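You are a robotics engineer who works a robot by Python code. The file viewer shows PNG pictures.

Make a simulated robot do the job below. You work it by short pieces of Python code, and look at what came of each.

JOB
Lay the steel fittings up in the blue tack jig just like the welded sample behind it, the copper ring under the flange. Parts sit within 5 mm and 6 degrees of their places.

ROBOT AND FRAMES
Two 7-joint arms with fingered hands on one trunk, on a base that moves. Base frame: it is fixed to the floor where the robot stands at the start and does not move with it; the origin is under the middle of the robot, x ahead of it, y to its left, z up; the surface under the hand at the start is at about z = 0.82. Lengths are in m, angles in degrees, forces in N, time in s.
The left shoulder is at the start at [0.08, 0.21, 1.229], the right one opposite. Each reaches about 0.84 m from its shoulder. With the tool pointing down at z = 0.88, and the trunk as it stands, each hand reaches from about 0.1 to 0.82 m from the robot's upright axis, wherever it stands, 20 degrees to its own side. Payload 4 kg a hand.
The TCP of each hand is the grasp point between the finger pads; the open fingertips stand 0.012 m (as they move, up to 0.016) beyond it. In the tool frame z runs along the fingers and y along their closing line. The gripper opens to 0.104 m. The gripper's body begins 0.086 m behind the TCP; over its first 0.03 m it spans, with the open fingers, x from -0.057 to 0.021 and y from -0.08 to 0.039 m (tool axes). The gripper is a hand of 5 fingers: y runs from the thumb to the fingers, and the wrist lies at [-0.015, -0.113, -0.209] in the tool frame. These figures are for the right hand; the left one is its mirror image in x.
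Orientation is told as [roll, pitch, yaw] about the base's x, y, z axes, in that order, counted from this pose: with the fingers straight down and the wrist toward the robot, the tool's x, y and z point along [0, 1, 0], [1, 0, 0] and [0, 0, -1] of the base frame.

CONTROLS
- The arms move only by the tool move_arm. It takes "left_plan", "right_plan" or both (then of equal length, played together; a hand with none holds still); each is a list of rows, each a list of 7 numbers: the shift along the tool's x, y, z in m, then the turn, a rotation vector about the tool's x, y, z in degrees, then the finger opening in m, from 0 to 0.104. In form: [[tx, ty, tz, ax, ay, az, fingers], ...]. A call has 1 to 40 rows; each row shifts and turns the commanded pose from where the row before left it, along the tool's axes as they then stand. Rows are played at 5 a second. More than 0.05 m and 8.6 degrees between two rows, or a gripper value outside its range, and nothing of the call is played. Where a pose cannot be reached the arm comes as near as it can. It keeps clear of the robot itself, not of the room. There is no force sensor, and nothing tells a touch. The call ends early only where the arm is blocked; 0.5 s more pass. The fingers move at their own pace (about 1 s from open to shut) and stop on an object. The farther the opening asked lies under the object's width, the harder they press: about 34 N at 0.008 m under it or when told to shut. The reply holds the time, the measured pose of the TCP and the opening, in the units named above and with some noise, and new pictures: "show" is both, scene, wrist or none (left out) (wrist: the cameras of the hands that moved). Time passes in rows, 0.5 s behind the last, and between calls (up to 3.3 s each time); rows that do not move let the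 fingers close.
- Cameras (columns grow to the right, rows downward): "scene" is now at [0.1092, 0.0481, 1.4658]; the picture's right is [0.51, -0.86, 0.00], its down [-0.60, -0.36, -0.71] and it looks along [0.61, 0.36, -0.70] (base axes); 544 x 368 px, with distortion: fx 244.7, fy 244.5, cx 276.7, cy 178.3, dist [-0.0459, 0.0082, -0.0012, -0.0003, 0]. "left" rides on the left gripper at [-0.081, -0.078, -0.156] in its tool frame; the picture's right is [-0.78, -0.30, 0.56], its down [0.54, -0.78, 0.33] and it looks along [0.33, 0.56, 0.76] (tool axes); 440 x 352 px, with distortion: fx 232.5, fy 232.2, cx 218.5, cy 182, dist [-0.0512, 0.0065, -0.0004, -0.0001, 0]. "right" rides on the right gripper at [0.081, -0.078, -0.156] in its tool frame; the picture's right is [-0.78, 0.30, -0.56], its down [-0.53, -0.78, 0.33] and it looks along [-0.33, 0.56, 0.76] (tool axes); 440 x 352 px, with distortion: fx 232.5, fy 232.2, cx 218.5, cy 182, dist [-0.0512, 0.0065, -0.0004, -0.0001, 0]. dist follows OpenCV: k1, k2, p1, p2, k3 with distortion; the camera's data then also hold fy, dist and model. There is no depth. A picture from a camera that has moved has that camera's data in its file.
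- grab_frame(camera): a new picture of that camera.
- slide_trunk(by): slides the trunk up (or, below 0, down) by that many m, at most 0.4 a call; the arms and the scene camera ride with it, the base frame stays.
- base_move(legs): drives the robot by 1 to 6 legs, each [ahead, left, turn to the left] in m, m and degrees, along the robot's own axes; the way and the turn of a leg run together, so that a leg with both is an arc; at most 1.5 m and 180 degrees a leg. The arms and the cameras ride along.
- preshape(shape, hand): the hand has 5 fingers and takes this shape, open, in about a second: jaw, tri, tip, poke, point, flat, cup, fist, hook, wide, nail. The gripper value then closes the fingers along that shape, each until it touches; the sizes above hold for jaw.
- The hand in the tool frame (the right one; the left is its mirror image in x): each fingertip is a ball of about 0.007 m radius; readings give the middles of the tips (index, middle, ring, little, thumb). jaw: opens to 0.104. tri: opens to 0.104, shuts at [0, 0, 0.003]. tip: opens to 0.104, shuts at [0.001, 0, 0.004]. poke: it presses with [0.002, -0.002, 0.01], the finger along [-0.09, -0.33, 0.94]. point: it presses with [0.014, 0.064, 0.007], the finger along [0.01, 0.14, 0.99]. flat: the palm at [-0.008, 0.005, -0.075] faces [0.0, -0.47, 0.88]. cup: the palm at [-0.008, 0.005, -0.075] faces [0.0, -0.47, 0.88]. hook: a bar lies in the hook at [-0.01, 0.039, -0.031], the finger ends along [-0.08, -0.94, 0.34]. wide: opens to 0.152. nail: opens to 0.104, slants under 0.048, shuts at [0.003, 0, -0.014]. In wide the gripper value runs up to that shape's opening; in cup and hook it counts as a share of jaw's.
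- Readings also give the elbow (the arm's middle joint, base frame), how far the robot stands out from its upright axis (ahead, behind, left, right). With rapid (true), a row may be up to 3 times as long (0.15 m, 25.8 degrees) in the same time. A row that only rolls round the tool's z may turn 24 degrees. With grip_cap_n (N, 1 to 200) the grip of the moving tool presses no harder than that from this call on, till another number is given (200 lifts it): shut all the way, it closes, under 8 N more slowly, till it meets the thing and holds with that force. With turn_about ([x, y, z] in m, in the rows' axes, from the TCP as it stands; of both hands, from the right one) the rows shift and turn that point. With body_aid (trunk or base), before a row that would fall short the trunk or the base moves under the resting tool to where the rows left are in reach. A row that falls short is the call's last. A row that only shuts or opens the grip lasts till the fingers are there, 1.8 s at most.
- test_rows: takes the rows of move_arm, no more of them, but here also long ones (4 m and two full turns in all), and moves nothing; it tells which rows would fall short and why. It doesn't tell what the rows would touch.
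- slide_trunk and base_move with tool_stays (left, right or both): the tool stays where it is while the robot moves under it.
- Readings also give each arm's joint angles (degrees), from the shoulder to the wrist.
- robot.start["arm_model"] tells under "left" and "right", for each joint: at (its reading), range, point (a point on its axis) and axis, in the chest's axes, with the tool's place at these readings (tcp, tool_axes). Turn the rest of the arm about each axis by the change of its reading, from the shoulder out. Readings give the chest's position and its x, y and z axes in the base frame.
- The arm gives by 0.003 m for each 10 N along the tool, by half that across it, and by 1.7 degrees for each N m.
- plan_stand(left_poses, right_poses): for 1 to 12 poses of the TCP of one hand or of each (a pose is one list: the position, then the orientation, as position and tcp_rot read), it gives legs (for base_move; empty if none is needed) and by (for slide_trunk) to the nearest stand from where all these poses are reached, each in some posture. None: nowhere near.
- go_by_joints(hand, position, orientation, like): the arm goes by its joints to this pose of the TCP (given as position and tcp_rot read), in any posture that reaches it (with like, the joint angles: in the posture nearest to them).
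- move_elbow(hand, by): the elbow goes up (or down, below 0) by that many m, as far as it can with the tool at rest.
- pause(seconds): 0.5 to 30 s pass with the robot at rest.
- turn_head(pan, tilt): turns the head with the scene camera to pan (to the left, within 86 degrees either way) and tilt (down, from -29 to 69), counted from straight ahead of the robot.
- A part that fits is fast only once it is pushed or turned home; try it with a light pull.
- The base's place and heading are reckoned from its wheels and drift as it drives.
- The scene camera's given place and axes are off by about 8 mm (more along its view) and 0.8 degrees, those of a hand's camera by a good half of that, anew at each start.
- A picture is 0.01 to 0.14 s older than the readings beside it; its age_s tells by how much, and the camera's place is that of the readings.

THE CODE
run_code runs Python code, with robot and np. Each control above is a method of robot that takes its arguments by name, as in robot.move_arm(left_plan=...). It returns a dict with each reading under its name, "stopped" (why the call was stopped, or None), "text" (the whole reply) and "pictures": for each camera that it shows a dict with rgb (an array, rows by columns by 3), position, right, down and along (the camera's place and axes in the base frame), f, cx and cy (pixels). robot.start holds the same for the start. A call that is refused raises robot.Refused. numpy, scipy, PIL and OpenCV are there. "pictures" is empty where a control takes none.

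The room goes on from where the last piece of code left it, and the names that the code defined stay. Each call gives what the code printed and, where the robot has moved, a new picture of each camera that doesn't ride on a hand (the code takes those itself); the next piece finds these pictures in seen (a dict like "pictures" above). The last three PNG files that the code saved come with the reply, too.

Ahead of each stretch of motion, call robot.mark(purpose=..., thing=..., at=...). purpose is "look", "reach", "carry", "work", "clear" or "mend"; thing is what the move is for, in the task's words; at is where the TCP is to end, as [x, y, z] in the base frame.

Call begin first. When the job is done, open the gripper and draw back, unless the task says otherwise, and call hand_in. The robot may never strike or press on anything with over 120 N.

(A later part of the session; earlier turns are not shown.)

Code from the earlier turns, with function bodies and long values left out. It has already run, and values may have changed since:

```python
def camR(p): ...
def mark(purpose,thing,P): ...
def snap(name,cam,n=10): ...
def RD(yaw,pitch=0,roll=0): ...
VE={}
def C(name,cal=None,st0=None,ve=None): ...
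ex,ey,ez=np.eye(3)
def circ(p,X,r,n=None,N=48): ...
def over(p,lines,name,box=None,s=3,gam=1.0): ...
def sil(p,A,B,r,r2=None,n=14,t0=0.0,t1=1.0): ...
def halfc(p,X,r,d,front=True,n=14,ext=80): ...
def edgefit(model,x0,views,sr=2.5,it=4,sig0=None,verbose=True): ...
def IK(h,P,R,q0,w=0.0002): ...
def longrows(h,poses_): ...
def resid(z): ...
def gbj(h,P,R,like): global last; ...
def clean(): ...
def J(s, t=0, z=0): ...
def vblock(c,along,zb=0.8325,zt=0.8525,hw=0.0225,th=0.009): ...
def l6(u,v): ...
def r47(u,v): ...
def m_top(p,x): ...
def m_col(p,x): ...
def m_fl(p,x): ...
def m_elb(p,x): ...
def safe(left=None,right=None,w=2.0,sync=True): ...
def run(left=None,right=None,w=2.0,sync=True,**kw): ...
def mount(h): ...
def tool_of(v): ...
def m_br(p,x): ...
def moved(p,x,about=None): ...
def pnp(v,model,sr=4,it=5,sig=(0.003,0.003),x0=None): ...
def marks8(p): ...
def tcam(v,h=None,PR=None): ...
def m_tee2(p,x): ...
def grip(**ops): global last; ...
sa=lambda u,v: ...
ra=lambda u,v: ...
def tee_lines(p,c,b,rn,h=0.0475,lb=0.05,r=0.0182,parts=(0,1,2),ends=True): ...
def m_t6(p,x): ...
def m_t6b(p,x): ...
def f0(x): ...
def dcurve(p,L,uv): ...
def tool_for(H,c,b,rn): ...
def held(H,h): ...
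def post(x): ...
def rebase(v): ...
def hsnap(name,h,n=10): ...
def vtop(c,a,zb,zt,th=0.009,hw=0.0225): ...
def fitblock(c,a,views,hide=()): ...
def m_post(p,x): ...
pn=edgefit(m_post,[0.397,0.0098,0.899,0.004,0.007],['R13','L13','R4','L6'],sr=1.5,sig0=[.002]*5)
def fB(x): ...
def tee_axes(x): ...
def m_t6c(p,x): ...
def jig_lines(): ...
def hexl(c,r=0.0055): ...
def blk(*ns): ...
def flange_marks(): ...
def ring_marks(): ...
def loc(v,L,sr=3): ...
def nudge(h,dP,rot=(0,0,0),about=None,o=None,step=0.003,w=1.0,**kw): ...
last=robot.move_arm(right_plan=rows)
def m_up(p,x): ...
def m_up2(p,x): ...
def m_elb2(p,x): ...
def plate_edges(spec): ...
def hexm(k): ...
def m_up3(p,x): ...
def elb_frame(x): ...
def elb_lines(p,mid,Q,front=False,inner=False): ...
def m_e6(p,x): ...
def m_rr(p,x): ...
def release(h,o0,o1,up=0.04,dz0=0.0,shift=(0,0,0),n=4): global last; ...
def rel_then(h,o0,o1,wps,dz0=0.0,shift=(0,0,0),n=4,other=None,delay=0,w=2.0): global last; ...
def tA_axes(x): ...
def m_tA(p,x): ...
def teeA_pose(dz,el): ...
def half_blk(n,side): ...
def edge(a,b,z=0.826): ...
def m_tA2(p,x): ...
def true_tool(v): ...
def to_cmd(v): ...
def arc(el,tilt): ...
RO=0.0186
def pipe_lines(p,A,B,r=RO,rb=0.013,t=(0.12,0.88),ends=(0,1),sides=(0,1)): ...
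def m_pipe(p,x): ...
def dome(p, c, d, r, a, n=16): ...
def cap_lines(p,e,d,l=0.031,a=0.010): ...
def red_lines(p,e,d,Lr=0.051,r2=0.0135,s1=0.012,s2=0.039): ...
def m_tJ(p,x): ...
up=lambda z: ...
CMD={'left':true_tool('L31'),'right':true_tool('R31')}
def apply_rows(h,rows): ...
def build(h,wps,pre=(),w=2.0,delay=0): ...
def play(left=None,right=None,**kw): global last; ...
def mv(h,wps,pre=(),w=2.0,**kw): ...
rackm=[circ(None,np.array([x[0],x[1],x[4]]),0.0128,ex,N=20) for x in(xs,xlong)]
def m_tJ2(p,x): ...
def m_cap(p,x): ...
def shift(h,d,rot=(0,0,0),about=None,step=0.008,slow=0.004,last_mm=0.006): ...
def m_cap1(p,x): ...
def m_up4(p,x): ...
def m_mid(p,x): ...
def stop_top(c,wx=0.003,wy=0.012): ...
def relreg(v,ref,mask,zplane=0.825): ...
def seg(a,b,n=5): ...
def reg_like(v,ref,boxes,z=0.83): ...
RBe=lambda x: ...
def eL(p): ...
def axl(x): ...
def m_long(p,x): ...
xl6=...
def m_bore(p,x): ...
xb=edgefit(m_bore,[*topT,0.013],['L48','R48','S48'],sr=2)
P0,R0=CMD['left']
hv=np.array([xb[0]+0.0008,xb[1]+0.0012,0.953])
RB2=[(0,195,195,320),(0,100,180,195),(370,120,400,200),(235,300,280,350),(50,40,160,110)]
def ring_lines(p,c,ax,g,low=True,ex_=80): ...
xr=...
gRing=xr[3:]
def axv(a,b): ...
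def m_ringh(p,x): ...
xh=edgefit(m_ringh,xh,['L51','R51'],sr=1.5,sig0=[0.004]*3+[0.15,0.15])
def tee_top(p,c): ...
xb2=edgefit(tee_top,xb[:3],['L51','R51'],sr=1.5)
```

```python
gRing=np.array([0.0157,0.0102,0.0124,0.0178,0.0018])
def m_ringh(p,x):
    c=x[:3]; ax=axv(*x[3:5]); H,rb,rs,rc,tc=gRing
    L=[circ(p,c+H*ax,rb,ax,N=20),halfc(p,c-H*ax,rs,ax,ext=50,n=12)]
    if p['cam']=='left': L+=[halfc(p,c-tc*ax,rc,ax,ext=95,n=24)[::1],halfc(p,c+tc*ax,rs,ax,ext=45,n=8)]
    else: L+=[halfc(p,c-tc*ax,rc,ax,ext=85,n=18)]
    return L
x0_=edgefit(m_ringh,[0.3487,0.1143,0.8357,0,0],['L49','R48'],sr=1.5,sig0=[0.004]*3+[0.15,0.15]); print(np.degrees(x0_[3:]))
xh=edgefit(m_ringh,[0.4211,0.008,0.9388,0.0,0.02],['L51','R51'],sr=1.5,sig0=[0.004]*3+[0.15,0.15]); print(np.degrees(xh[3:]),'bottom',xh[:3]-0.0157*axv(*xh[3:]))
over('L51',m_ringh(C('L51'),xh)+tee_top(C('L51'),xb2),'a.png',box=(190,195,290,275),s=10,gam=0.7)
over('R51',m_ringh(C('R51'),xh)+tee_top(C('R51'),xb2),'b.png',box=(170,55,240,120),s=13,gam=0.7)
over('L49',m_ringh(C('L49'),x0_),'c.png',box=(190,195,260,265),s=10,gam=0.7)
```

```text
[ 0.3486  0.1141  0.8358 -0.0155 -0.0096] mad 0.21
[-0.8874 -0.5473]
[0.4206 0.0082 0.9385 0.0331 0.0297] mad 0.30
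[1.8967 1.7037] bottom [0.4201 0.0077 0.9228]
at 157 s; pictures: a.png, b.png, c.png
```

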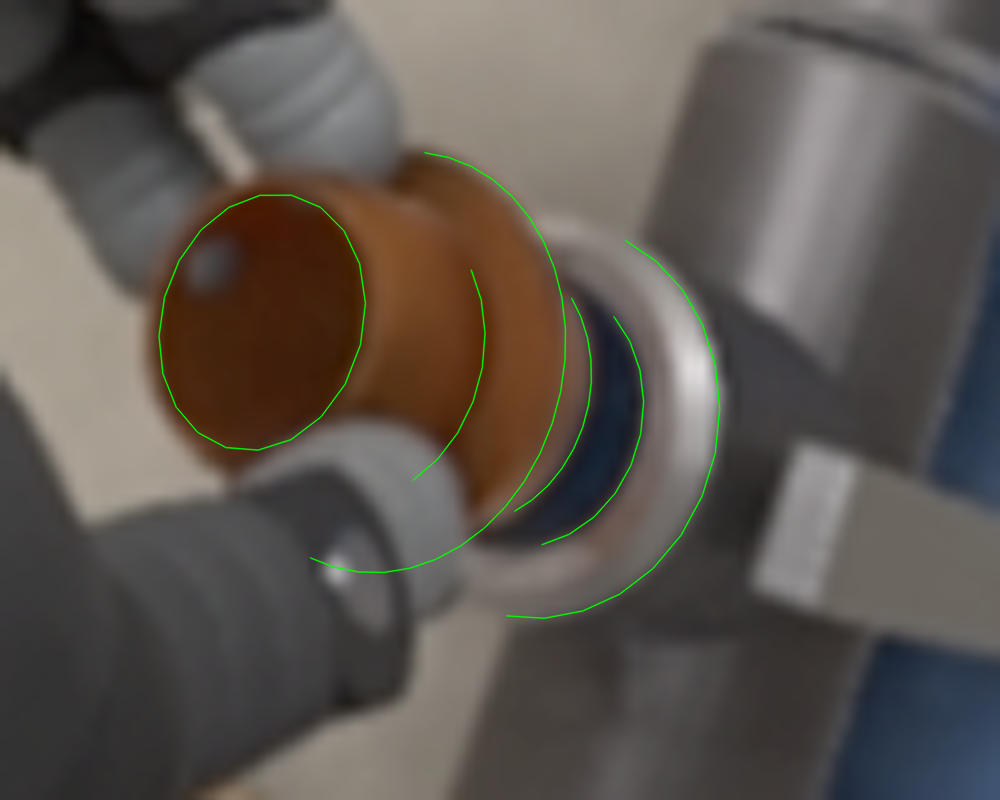

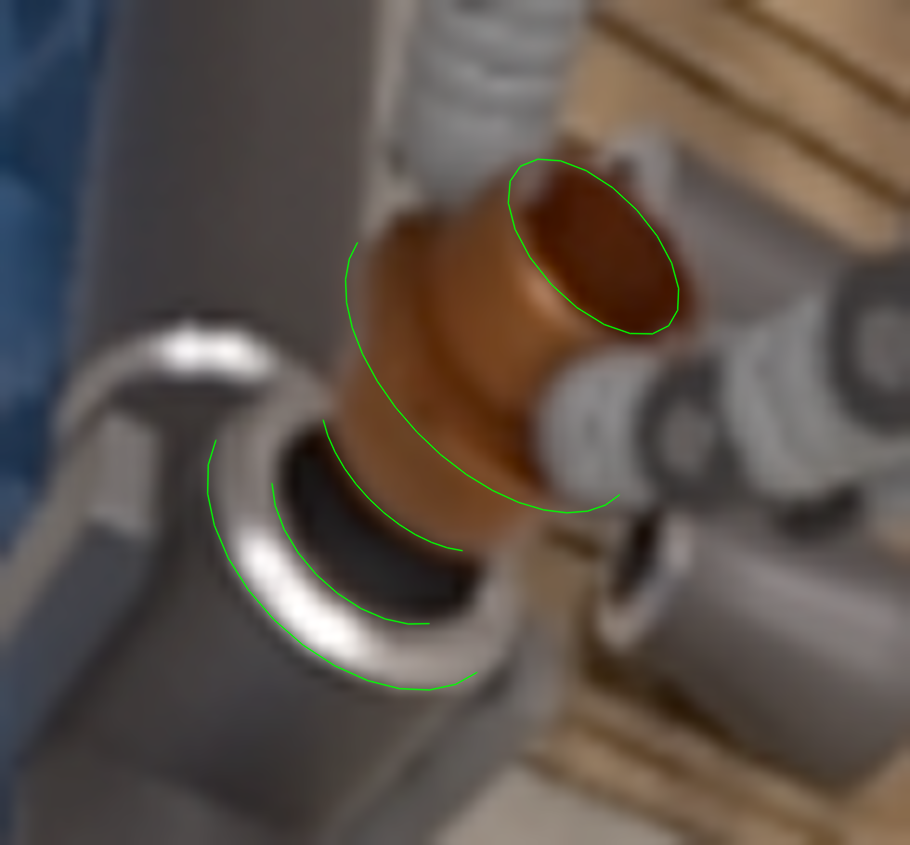

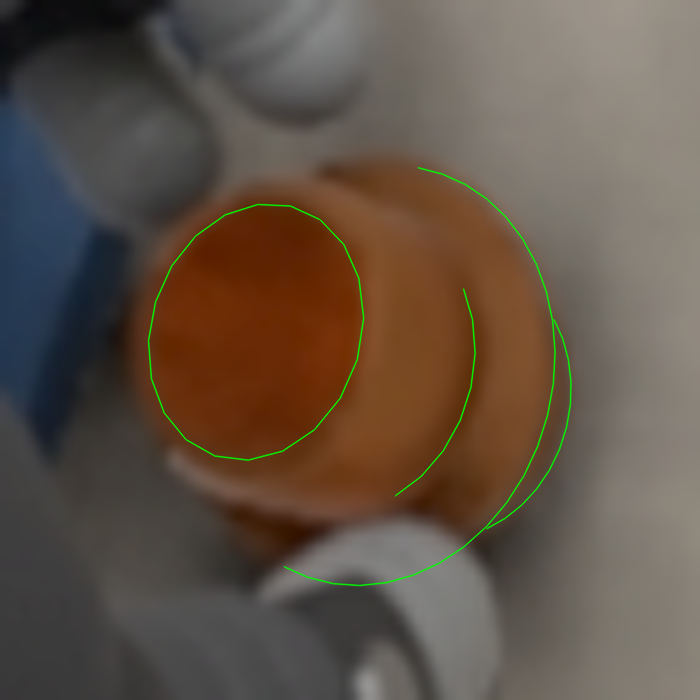

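```python
shift('left',np.array([0.0009,0.0004,-0.0105]),rot=(2.2,-1.8,0),about=xh[:3],slow=0.004)
def look_ring(k,guess):
    hsnap('L'+k,'left',10); hsnap('R'+k,'right',10); reg_like('R'+k,'R48',RB2)
    loc('L'+k,flange_marks()[:2]+flange_marks()[4:5]+m_post(None,pn)+pipe_lines(C('L'+k),*axl(xl6)[:2],ends=(1,),t=(0.4,0.9))+tee_top(C('L'+k),xb2)[1:],sr=3)
    x=edgefit(m_ringh,guess,['L'+k,'R'+k],sr=2,sig0=[0.004]*3+[0.1,0.1]); print(np.degrees(x[3:]),'bottom',x[:3]-0.0157*axv(*x[3:]))
    over('L'+k,m_ringh(C('L'+k),x)+tee_top(C('L'+k),xb2),'a.png',box=(190,195,290,275),s=10,gam=0.7)
    over('R'+k,m_ringh(C('R'+k),x)+tee_top(C('R'+k),xb2),'b.png',box=(170,55,240,120),s=13,gam=0.7)
    return x
xh2=look_ring('52',[0.4215,0.0086,0.928,0,0])
over('R52',[],'c.png',box=(170,55,240,120),s=13,gam=0.7)
```

```text
left t 158.6 at [0.423  0.0091 0.9425] [  2.9   0.1 -44.7] err [-0.2 -0.6 -0.1] [0.2 0.3 0. ] open 0.0198 q [ 12.  24. -43. 114.  20. -92.  -4.]
R52 96 [ 0.9  0.3  0.9 -0.3  1.9  0.4] 0.03915408365688222
L52 shift mm [ 0.1  1.9 -2. ] turn [-0.59  0.    0.01]
[ 0.4208  0.0088  0.9273  0.0752 -0.0007] mad 0.46
[ 4.31   -0.0397] bottom [0.4196 0.0088 0.9117]
at 159 s; pictures: scene, a.png, b.png, c.png
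```

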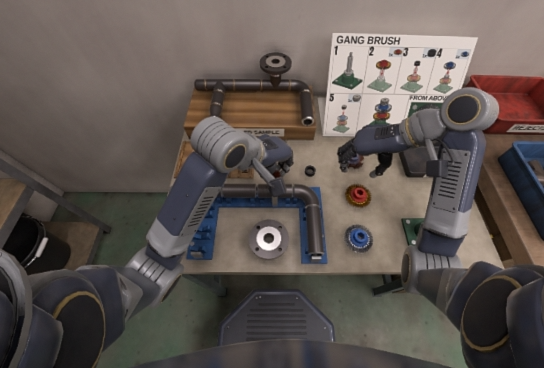

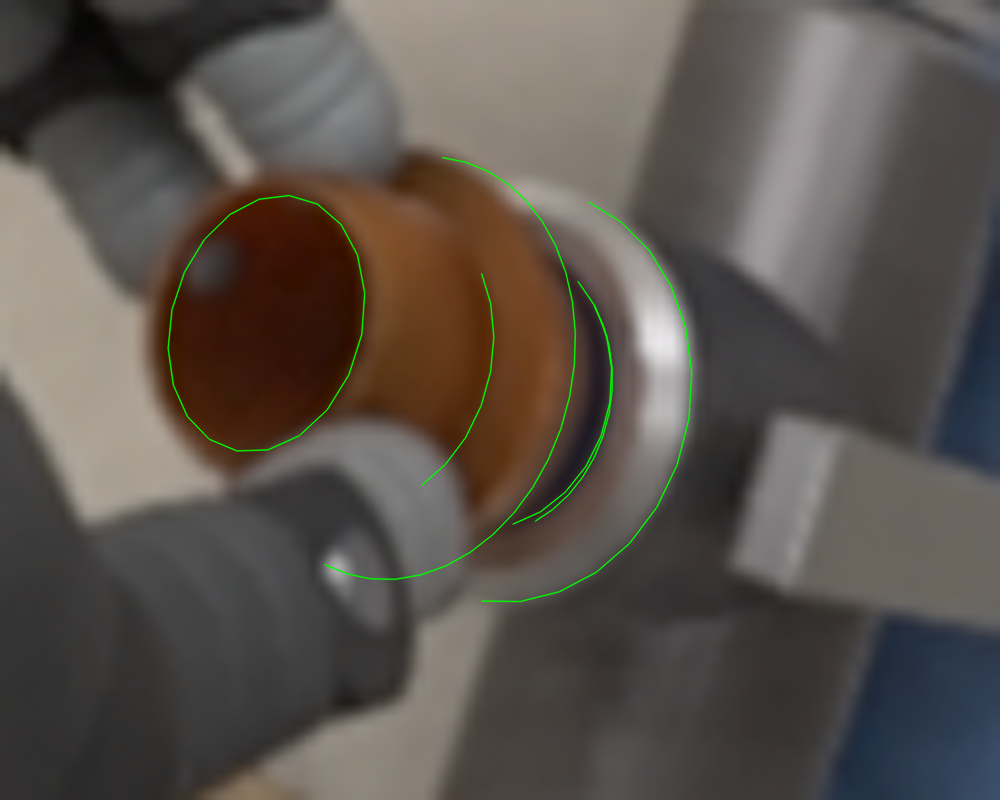

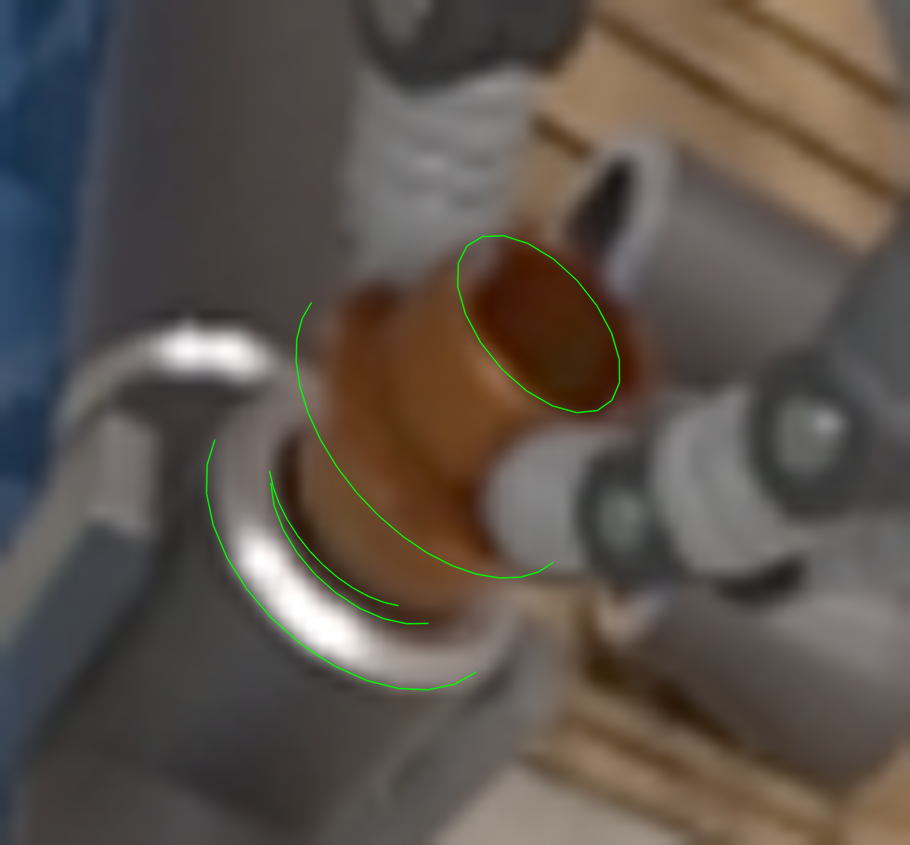

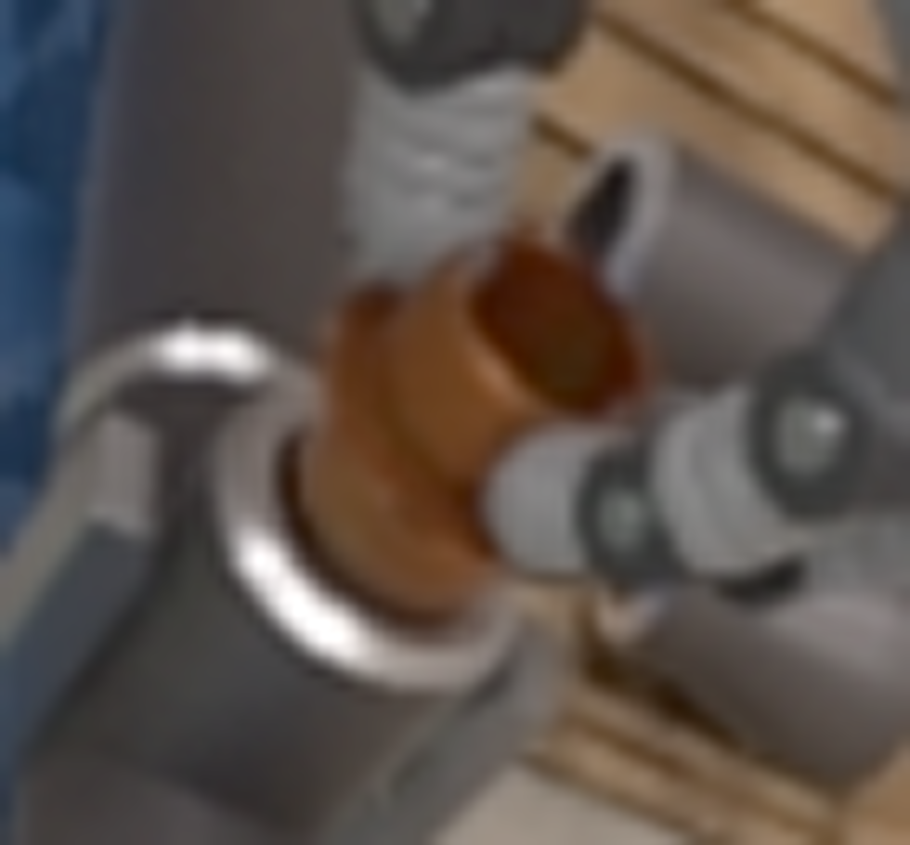

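```python
def carry_pose(x,v0,v1):
    a,b=C(v0),C(v1); Q=camR(b)@camR(a).T; c=b['position']+Q@(x[:3]-a['position']); ax=Q@axv(*x[3:5]); return np.r_[c,ax[:2]/ax[2]]
def locL(k,sr=2):
    v='L'+k; VE[v]=pnp(v,lambda p:flange_marks()[:2]+flange_marks()[4:5]+pipe_lines(p,*axl(xl6)[:2],ends=(1,),t=(0.4,0.9))+tee_top(p,xb2)+sil(p,J(0,0,0)*0+[0.4219,0.07,0.8612],[0.4217,0.12,0.8612],RO,n=8),sr=sr,sig=(0.002,0.0015))
locL('51'); xh=edgefit(m_ringh,xh,['L51','R51'],sr=1.2,sig0=[0.004]*3+[0.15,0.15])
locL('52'); xc=carry_pose(xh,'L51','L52'); print(xc,np.degrees(xc[3:]),'bottom',xc[:3]-0.0157*axv(*xc[3:]))
xh2=edgefit(m_ringh,xc,['L52','R52'],sr=0.9,sig0=[0.002]*3+[0.03,0.03]); print(np.degrees(xh2[3:]),'bottom',xh2[:3]-0.0157*axv(*xh2[3:]))
print(edgefit(tee_top,xb2,['L52','R52'],sr=1.2))
over('L52',m_ringh(C('L52'),xc)+tee_top(C('L52'),xb2),'a.png',box=(190,195,290,275),s=10,gam=0.7)
over('R52',m_ringh(C('R52'),xc)+tee_top(C('R52'),xb2),'b.png',box=(170,55,240,120),s=13,gam=0.7)
```

```text
L51 shift mm [-5.1 -0.   0.2] turn [ 0.04 -1.19 -0.08]
[0.4202 0.008  0.9385 0.1245 0.0309] mad 0.18
L52 shift mm [-5.9  0.  -0. ] turn [ 0.03 -1.44 -0.06]
[ 0.4236  0.0085  0.9289  0.0888 -0.0043] [ 5.0895 -0.2478] bottom [0.4222 0.0086 0.9132]
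[ 0.4242  0.0087  0.9282  0.0597 -0.0149] mad 0.14
[ 3.4198 -0.8513] bottom [0.4233 0.0089 0.9125]
[0.4224 0.0086 0.9102] mad 0.18
[0.4224 0.0086 0.9102]
at 159 s; pictures: a.png, b.png
```

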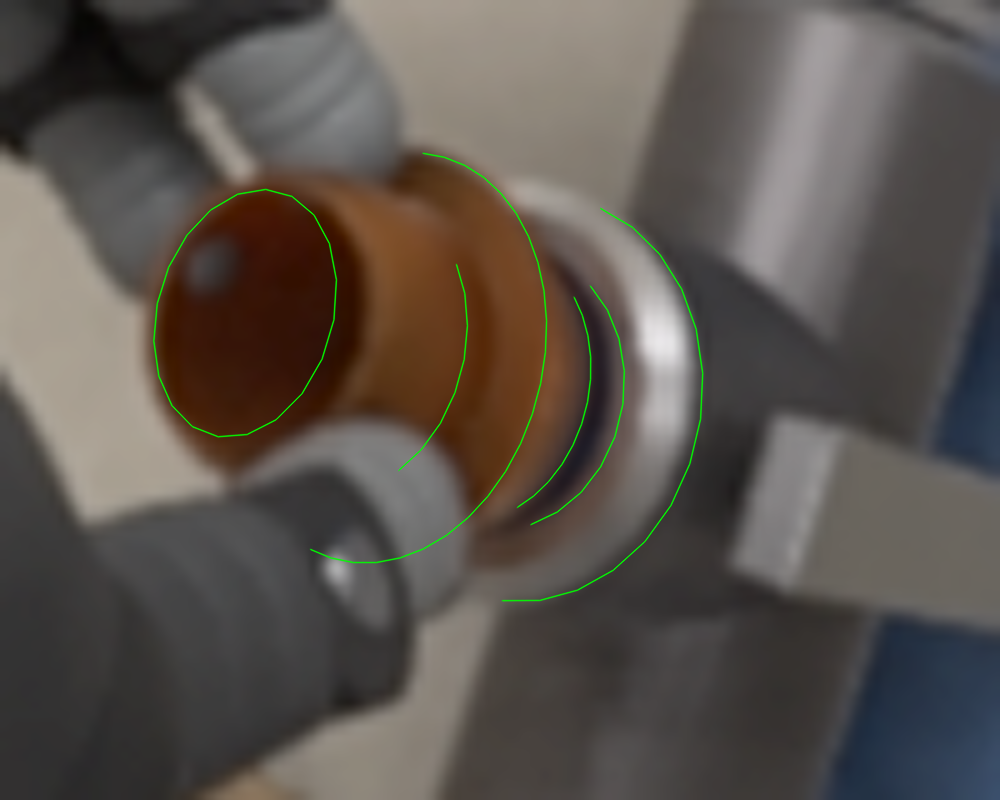

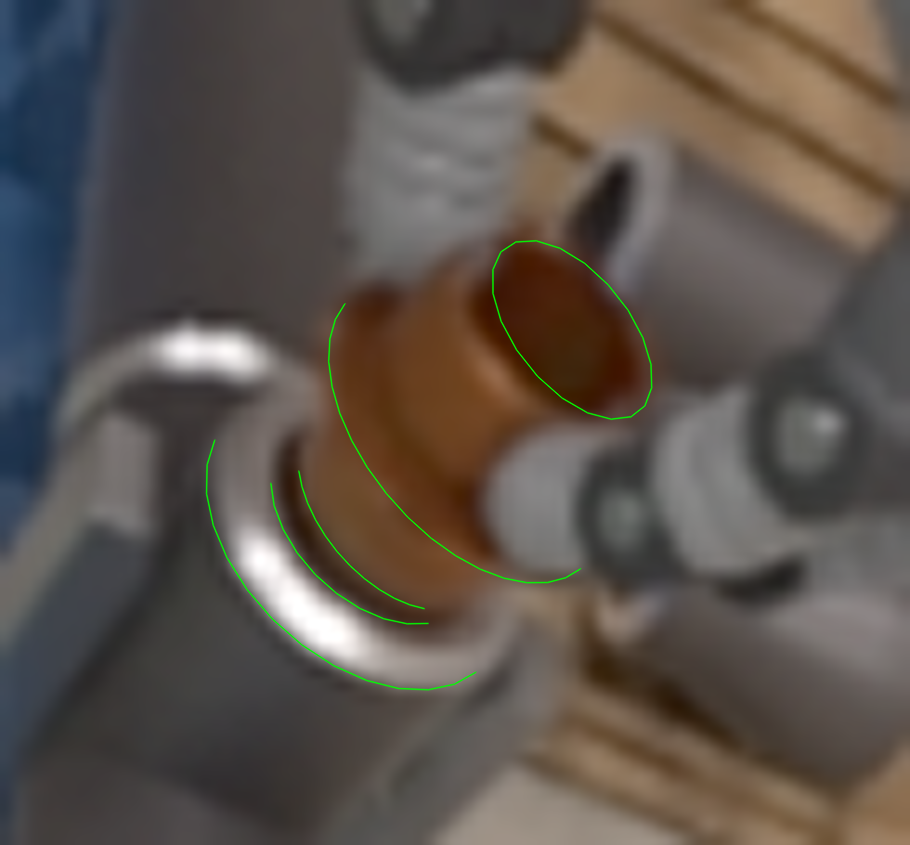

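```python
def locL(k,sr=2):
    v='L'+k; VE.pop(v,None); VE[v]=pnp(v,lambda p:flange_marks()[:2]+flange_marks()[4:5]+tee_top(p,xb2)*3,sr=sr,sig=(0.001,0.0003))
locL('51',3); xh=edgefit(m_ringh,[0.4206,0.0082,0.9385,0.033,0.03],['L51','R51'],sr=1.2,sig0=[0.004]*3+[0.15,0.15])
locL('52'); xc=carry_pose(xh,'L51','L52'); print(xc,np.degrees(xc[3:]),'bottom',xc[:3]-0.0157*axv(*xc[3:]))
xh2=edgefit(m_ringh,xc,['L52','R52'],sr=0.9,sig0=[0.002]*3+[0.03,0.03]); print(np.degrees(xh2[3:]),'bottom',xh2[:3]-0.0157*axv(*xh2[3:]))
print(edgefit(tee_top,xb2,['L52','R52'],sr=1.2))
over('L52',m_ringh(C('L52'),xc)+tee_top(C('L52'),xb2),'a.png',box=(190,195,290,275),s=10,gam=0.7)
over('R52',m_ringh(C('R52'),xc)+tee_top(C('R52'),xb2),'b.png',box=(170,55,240,120),s=13,gam=0.7)
```

```text
L51 shift mm [ 1.9 -0.3 -1.3] turn [-0.   -0.    0.01]
[0.4208 0.0081 0.9384 0.0329 0.0321] mad 0.23
L52 shift mm [ 0.3  0.1 -2.4] turn [-0.01 -0.    0.01]
[ 0.4226  0.0089  0.9271  0.0021 -0.0037] [ 0.1222 -0.2129] bottom [0.4226 0.0089 0.9114]
[ 0.4226  0.0089  0.9277 -0.0135 -0.0153] mad 0.21
[-0.7744 -0.8743] bottom [0.4228 0.0091 0.912 ]
[0.4215 0.0085 0.9101] mad 0.21
[0.4215 0.0085 0.9101]
at 159 s; pictures: a.png, b.png
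```

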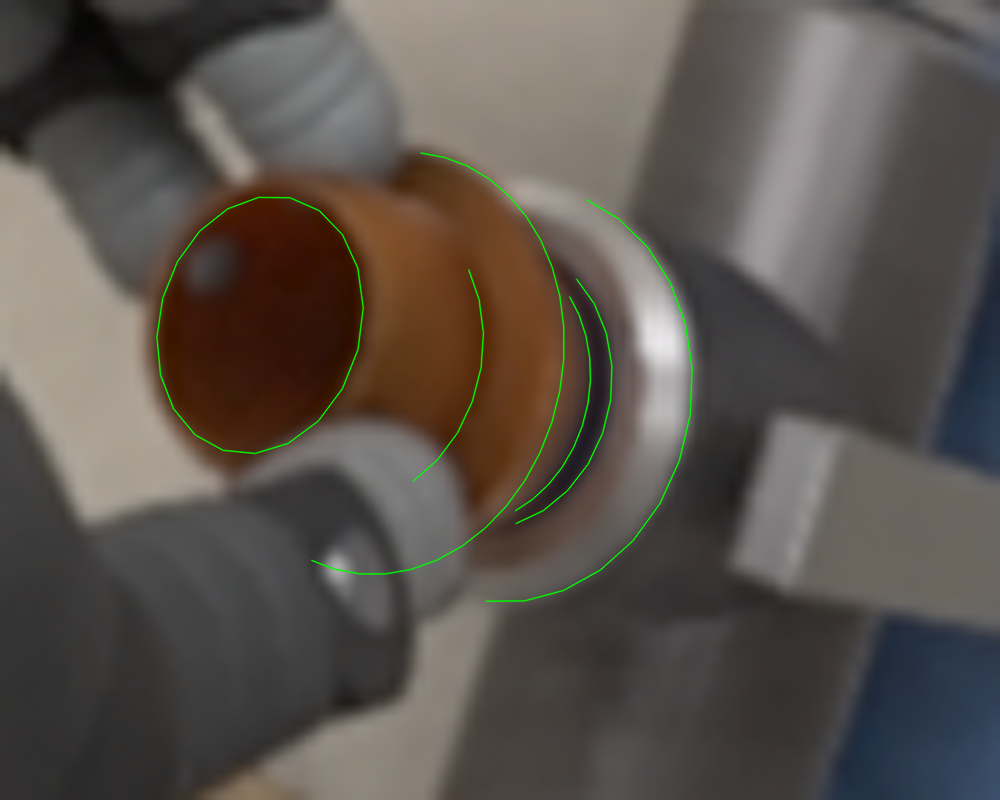

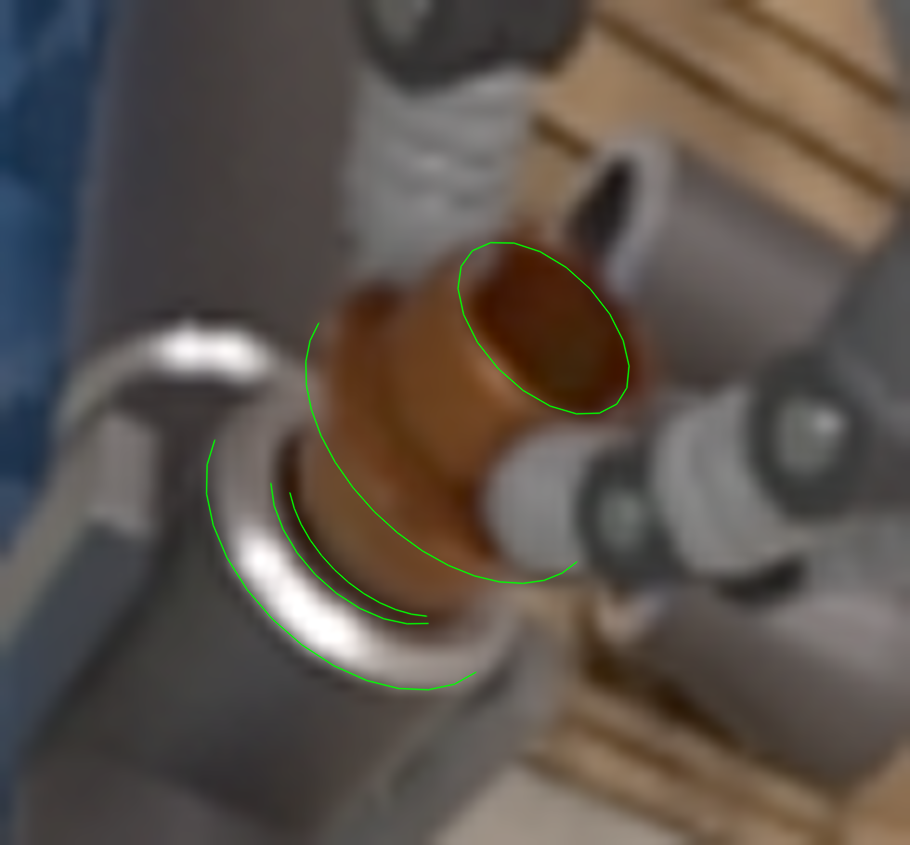

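```python
P0,R0=CMD['left']; d=np.array([-0.0014,-0.0003,0])
mv('left',[(P0+d-up(0.0003),R0,None,0.001),(P0+d-up(0.005),R0,None,0.0016)],w=1.0)
def look_ring(k,prev,xprev):
    hsnap('L'+k,'left',10); hsnap('R'+k,'right',10); reg_like('R'+k,'R48',RB2); locL(k,3)
    xc=carry_pose(xprev,'L'+prev,'L'+k); print('rigid',xc,'bottom',xc[:3]-0.0157*axv(*xc[3:]))
    over('L'+k,m_ringh(C('L'+k),xc)+tee_top(C('L'+k),xb2),'a.png',box=(190,195,290,275),s=10,gam=0.7)
    over('R'+k,m_ringh(C('R'+k),xc)+tee_top(C('R'+k),xb2),'b.png',box=(170,55,240,120),s=13,gam=0.7)
    over('R'+k,[],'c.png',box=(170,55,240,120),s=13,gam=0.7)
    return xc
xh3=look_ring('53','51',xh)
```

```text
left t 160.1 at [0.4204 0.009  0.9368] [  2.8   0.  -44.7] err [-1.4 -0.5 -0.8] [0.1 0.3 0. ] open 0.0196 q [ 13.  22. -44. 114.  20. -91.  -5.]
R53 96 [ 1.1  0.4  0.7 -0.3  2.2  0.4] 0.0642657326268079
L53 shift mm [-0.2 -0.3  1.6] turn [ 0.  0. -0.]
rigid [ 0.4195  0.0083  0.9254  0.0021 -0.0014] bottom [0.4195 0.0083 0.9097]
at 160 s; pictures: scene, a.png, b.png, c.png
```

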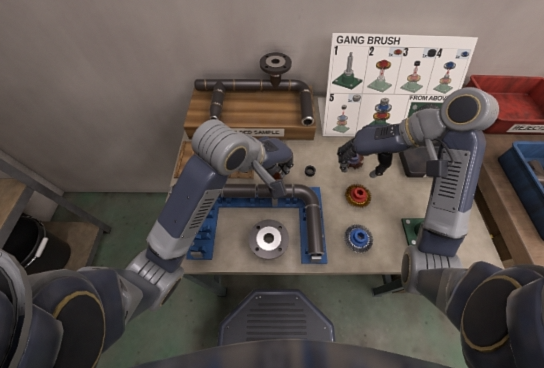

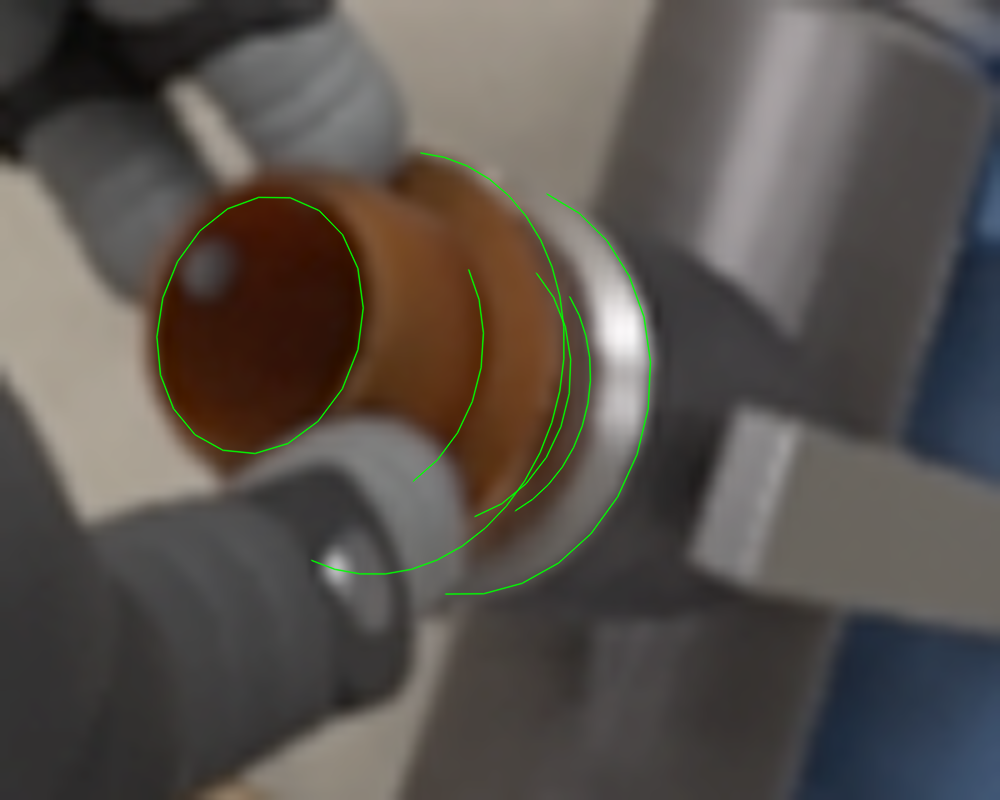

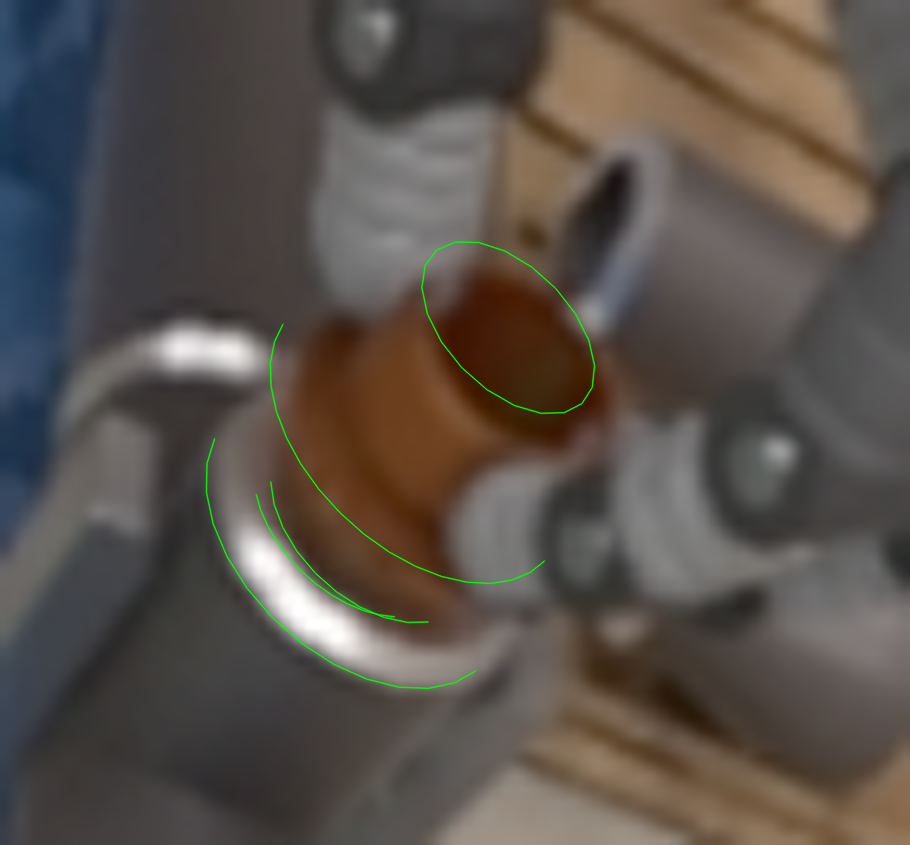

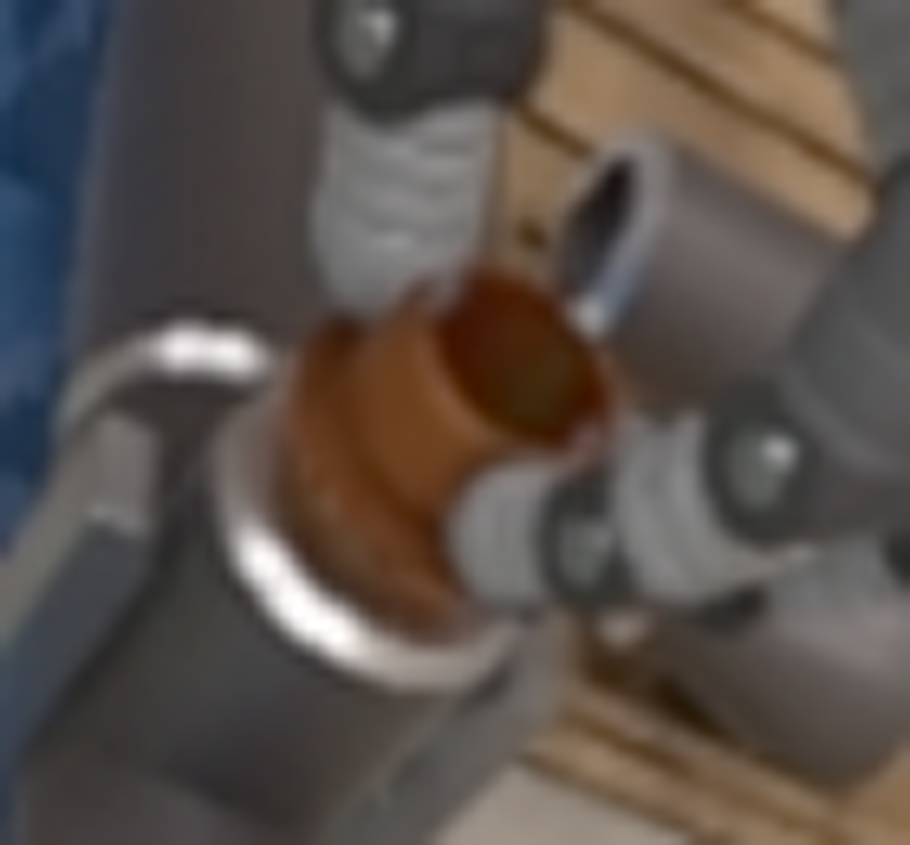

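```python
P0,R0=CMD['left']
mark('work','copper ring',P0-up(0.012))
mv('left',[(P0+[0.0002,0,-0.012],R0,None,0.003)],w=1.0)
hsnap('L54','left',10); hsnap('R54','right',10); reg_like('R54','R48',RB2)
xs=np.r_[xb2[:2],0.9118,0,0]
over('R54',m_ringh(C('R54'),xs)[:1]+tee_top(C('R54'),xb2)[1:],'b.png',box=(170,55,240,120),s=13,gam=0.7)
over('L54',[],'a.png',box=(190,195,290,275),s=10,gam=0.7); print(np.array(last['left_fingertips']))
```

```text
left t 161.6 at [0.4213 0.0095 0.9257] [  3.   -0.1 -44.8] err [-0.7  0.   0.1] [ 0.1  0.1 -0.1] open 0.0196 q [ 13.  20. -44. 113.  18. -89.  -6.]
R54 96 [ 1.   0.4  0.8 -0.5  1.8  0.6] 0.06956036142302935
[[-0.0086  0.0162  0.0036]
 [ 0.0089  0.0157  0.0027]
 [ 0.0251 -0.0041 -0.0667]
 [ 0.037  -0.0055 -0.0712]
 [-0.001  -0.0161  0.0026]]
at 162 s; pictures: scene, b.png, a.png
```

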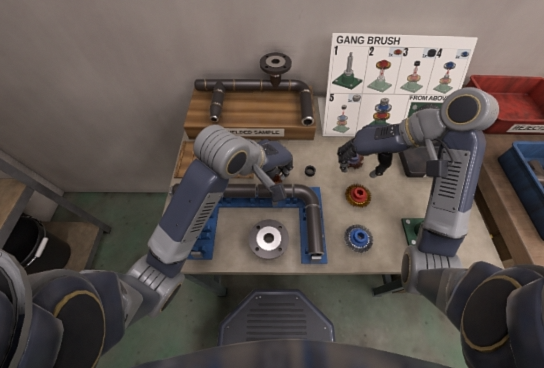

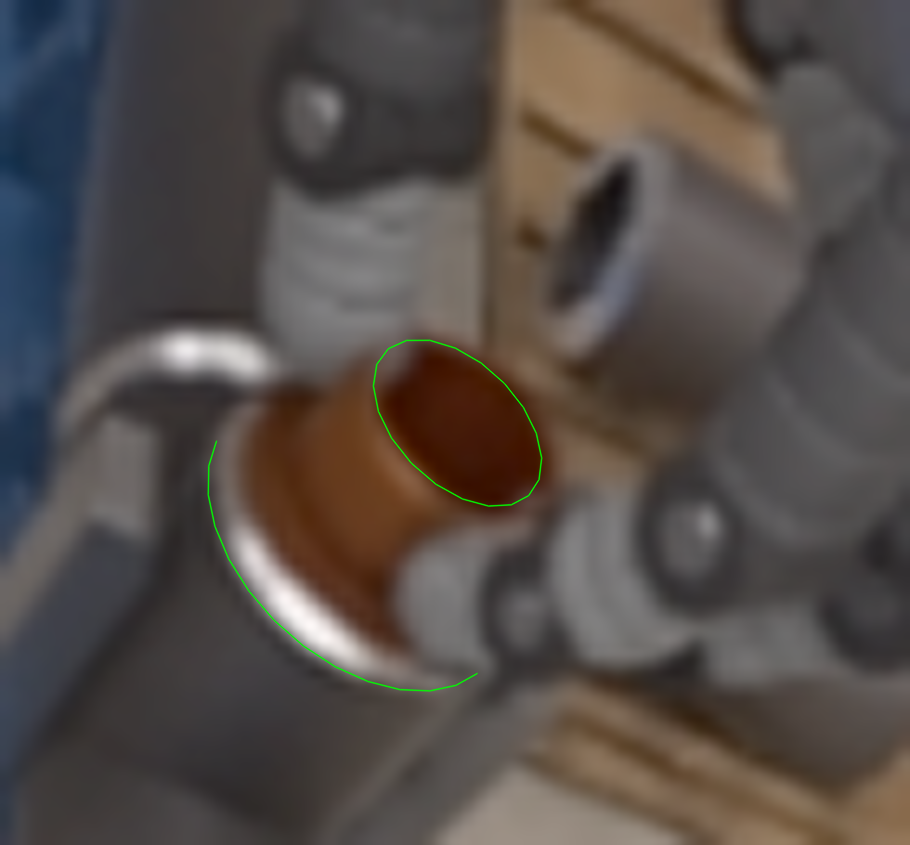

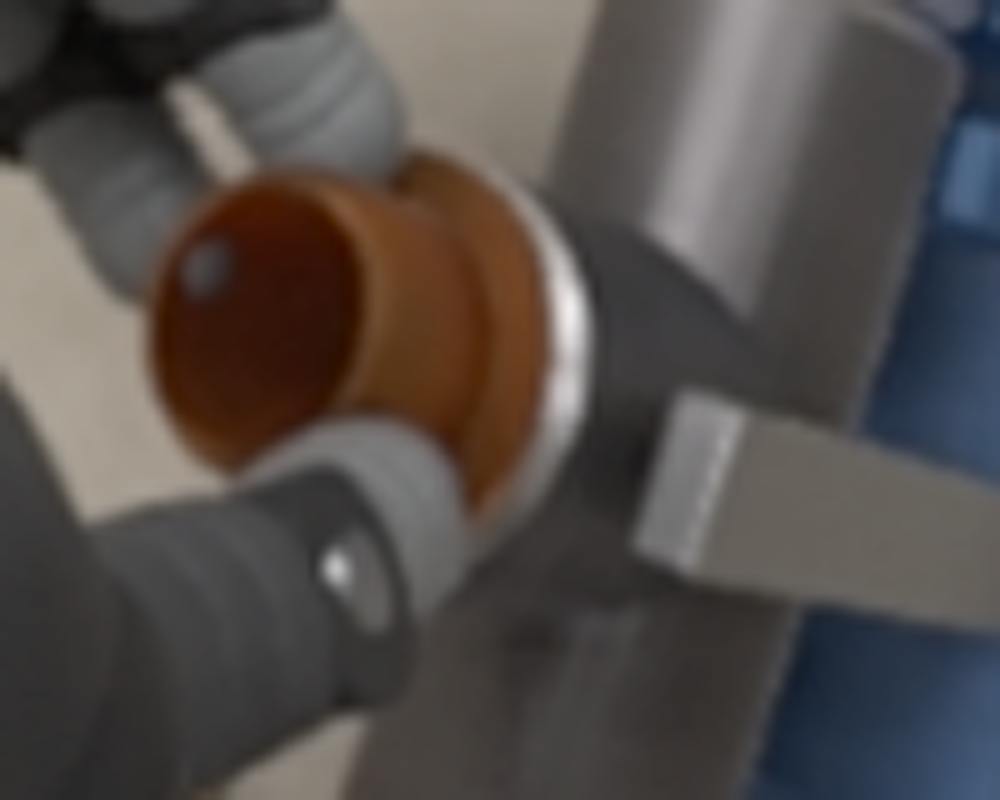

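```python
sp=np.array([0.5203,0.1626,0.847]); spT=np.array([0.340,0.1973,0.8645]); rd=np.array([0.535,0.101,0.8467]); rdT=np.array([0.294,0.1972,0.8645])
P0,R0=CMD['left']
def tt(h,L):
    r=robot.test_rows(**{h+'_plan':longrows(h,L)}); print(r['text'].split('\n')[0][:400])
Rl=RD(-89.7)
tt('left',[(P0+up(0.04),R0),(sp+up(0.06),Rl),(sp,Rl),(sp+up(0.08),Rl),(spT+up(0.06),Rl),(spT,Rl)])
tt('left',[(P0+up(0.04),R0),(sp+up(0.06),Rl),(sp,Rl),(sp+up(0.08),Rl),(spT+up(0.06),Rl),(spT,Rl),(spT+up(0.06),Rl),(rd+up(0.08),Rl),(rd,Rl),(rd+up(0.08),Rl),(rdT+up(0.06),Rl),(rdT,Rl)])
print([ (j['range']) for j in robot.start['arm_model']['left']['joints']] if 'joints' in robot.start['arm_model']['left'] else robot.start['arm_model']['left'])
```

```text
every row is in reach
every row is in reach
{'at': [-52.74, -62.62, 126.14, 97.4, 88.44, -97.62, -37.7], 'range': [[-107.0, 107.0], [-66.0, 124.0], [-147.0, 147.0], [2.0, 147.0], [-164.0, 164.0], [-115.0, 115.0], [-172.0, 172.0]], 'point': [[0.0779, 0.2075, 0.0706], [0.078, 0.2077, 0.0006], [0.0297, 0.2713, -0.0407], [-0.0926, 0.4059, -0.1477], [-0.0311, 0.4483, -0.0842], [0.0797, 0.572, 0.0343], [0.122, 0.5723, -0.0215]], 'axis': [[-0.0016, -0.0019, 1.0], [-0.7959, -0.6054, -0.0024], [0.5369, -0.7077, 0.4593], [0.6954, 0.0629, -0.7159], [-0.5429, -0.6067, -0.5807], [0.4896, -0.7904, 0.3681], [-0.6044, -0.0033, 0.7967]], 'slides': [False, False, False, False, False, False, False], 'tcp': [0.1939, 0.5578, -0.1746], 'tool_axes': [[-0.003, 1.0, 0.0018], [1.0, 0.003, 0.0032], [0.0032, 0.0018, -1.0]]}
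at 162 s; pictures: scene
```

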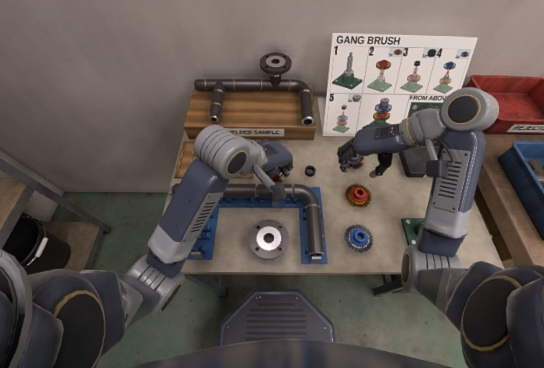

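```python
P0,R0=CMD['left']; Rl=RD(-89.7)
q=np.array(last['left_joint angles'])
for P in (sp+up(0.05),sp,sp+up(0.08),spT+up(0.06),spT,rd,rdT):
    r=IK('left',P,Rl,q); q=r[0] if isinstance(r,tuple) else r; print(np.round(q))
wR=np.array([0.280,-0.015,0.965]); RF=RD(70)
rl=build('left',[(P0+up(0.025),R0,None,0.013),(np.array([0.445,0.045,0.965]),RD(-55),0.044,0.03),(sp+up(0.075)+[-0.008,-0.012,0],Rl,0.046,0.03),(sp+up(0.042),Rl,0.046,0.012)],pre=(0.024,0.038,0.038))
rr=build('right',[(wR,RF,0.104,0.028)],delay=7)
print(len(rl),len(rr))
mark('reach','short pipe',sp)
play(left=rl,right=rr)
hsnap('L55','left',10); hsnap('R55','right',10); snap('S55','scene',10)
over('L55',rackm if isinstance(rackm,list) else [],'a.png',s=2.5,gam=0.7); over('R55',blk('b2','b3','b4')+flange_marks(),'b.png',s=2.5,gam=0.7)
```

```text
[  25.   44.  -28.   68.   58. -102.  -77.]
[ 25.  41. -30.  63.  56. -96. -83.]
[  24.   46.  -28.   70.   60. -105.  -74.]
[  69.   28.  -60.  111.   69. -113.  -67.]
[  77.   19.  -67.  105.   59. -110.  -79.]
[ 26.  48. -52.  60.  72. -82. -74.]
[  97.   47. -104.  114.   80.  -83.  -70.]
16 17
left t 166.8 at [0.5186 0.1625 0.8895] [ -0.2   0.5 -89.8] err [-1.7 -0.1  0.5] [ 0.5  0.2 -0.1] open 0.0445 q [ 27.  44. -34.  68.  60. -99. -76.]
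right t 166.8 at [ 0.2789 -0.0138  0.9674] [-0.4 -0.1 70. ] err [-1.1  1.2  2.4] [-0.  -0.4 -0. ] open 0.0988 q [  29.   13.  -59.  134.   33. -105.  -18.]
at 167 s; pictures: scene, a.png, b.png
```

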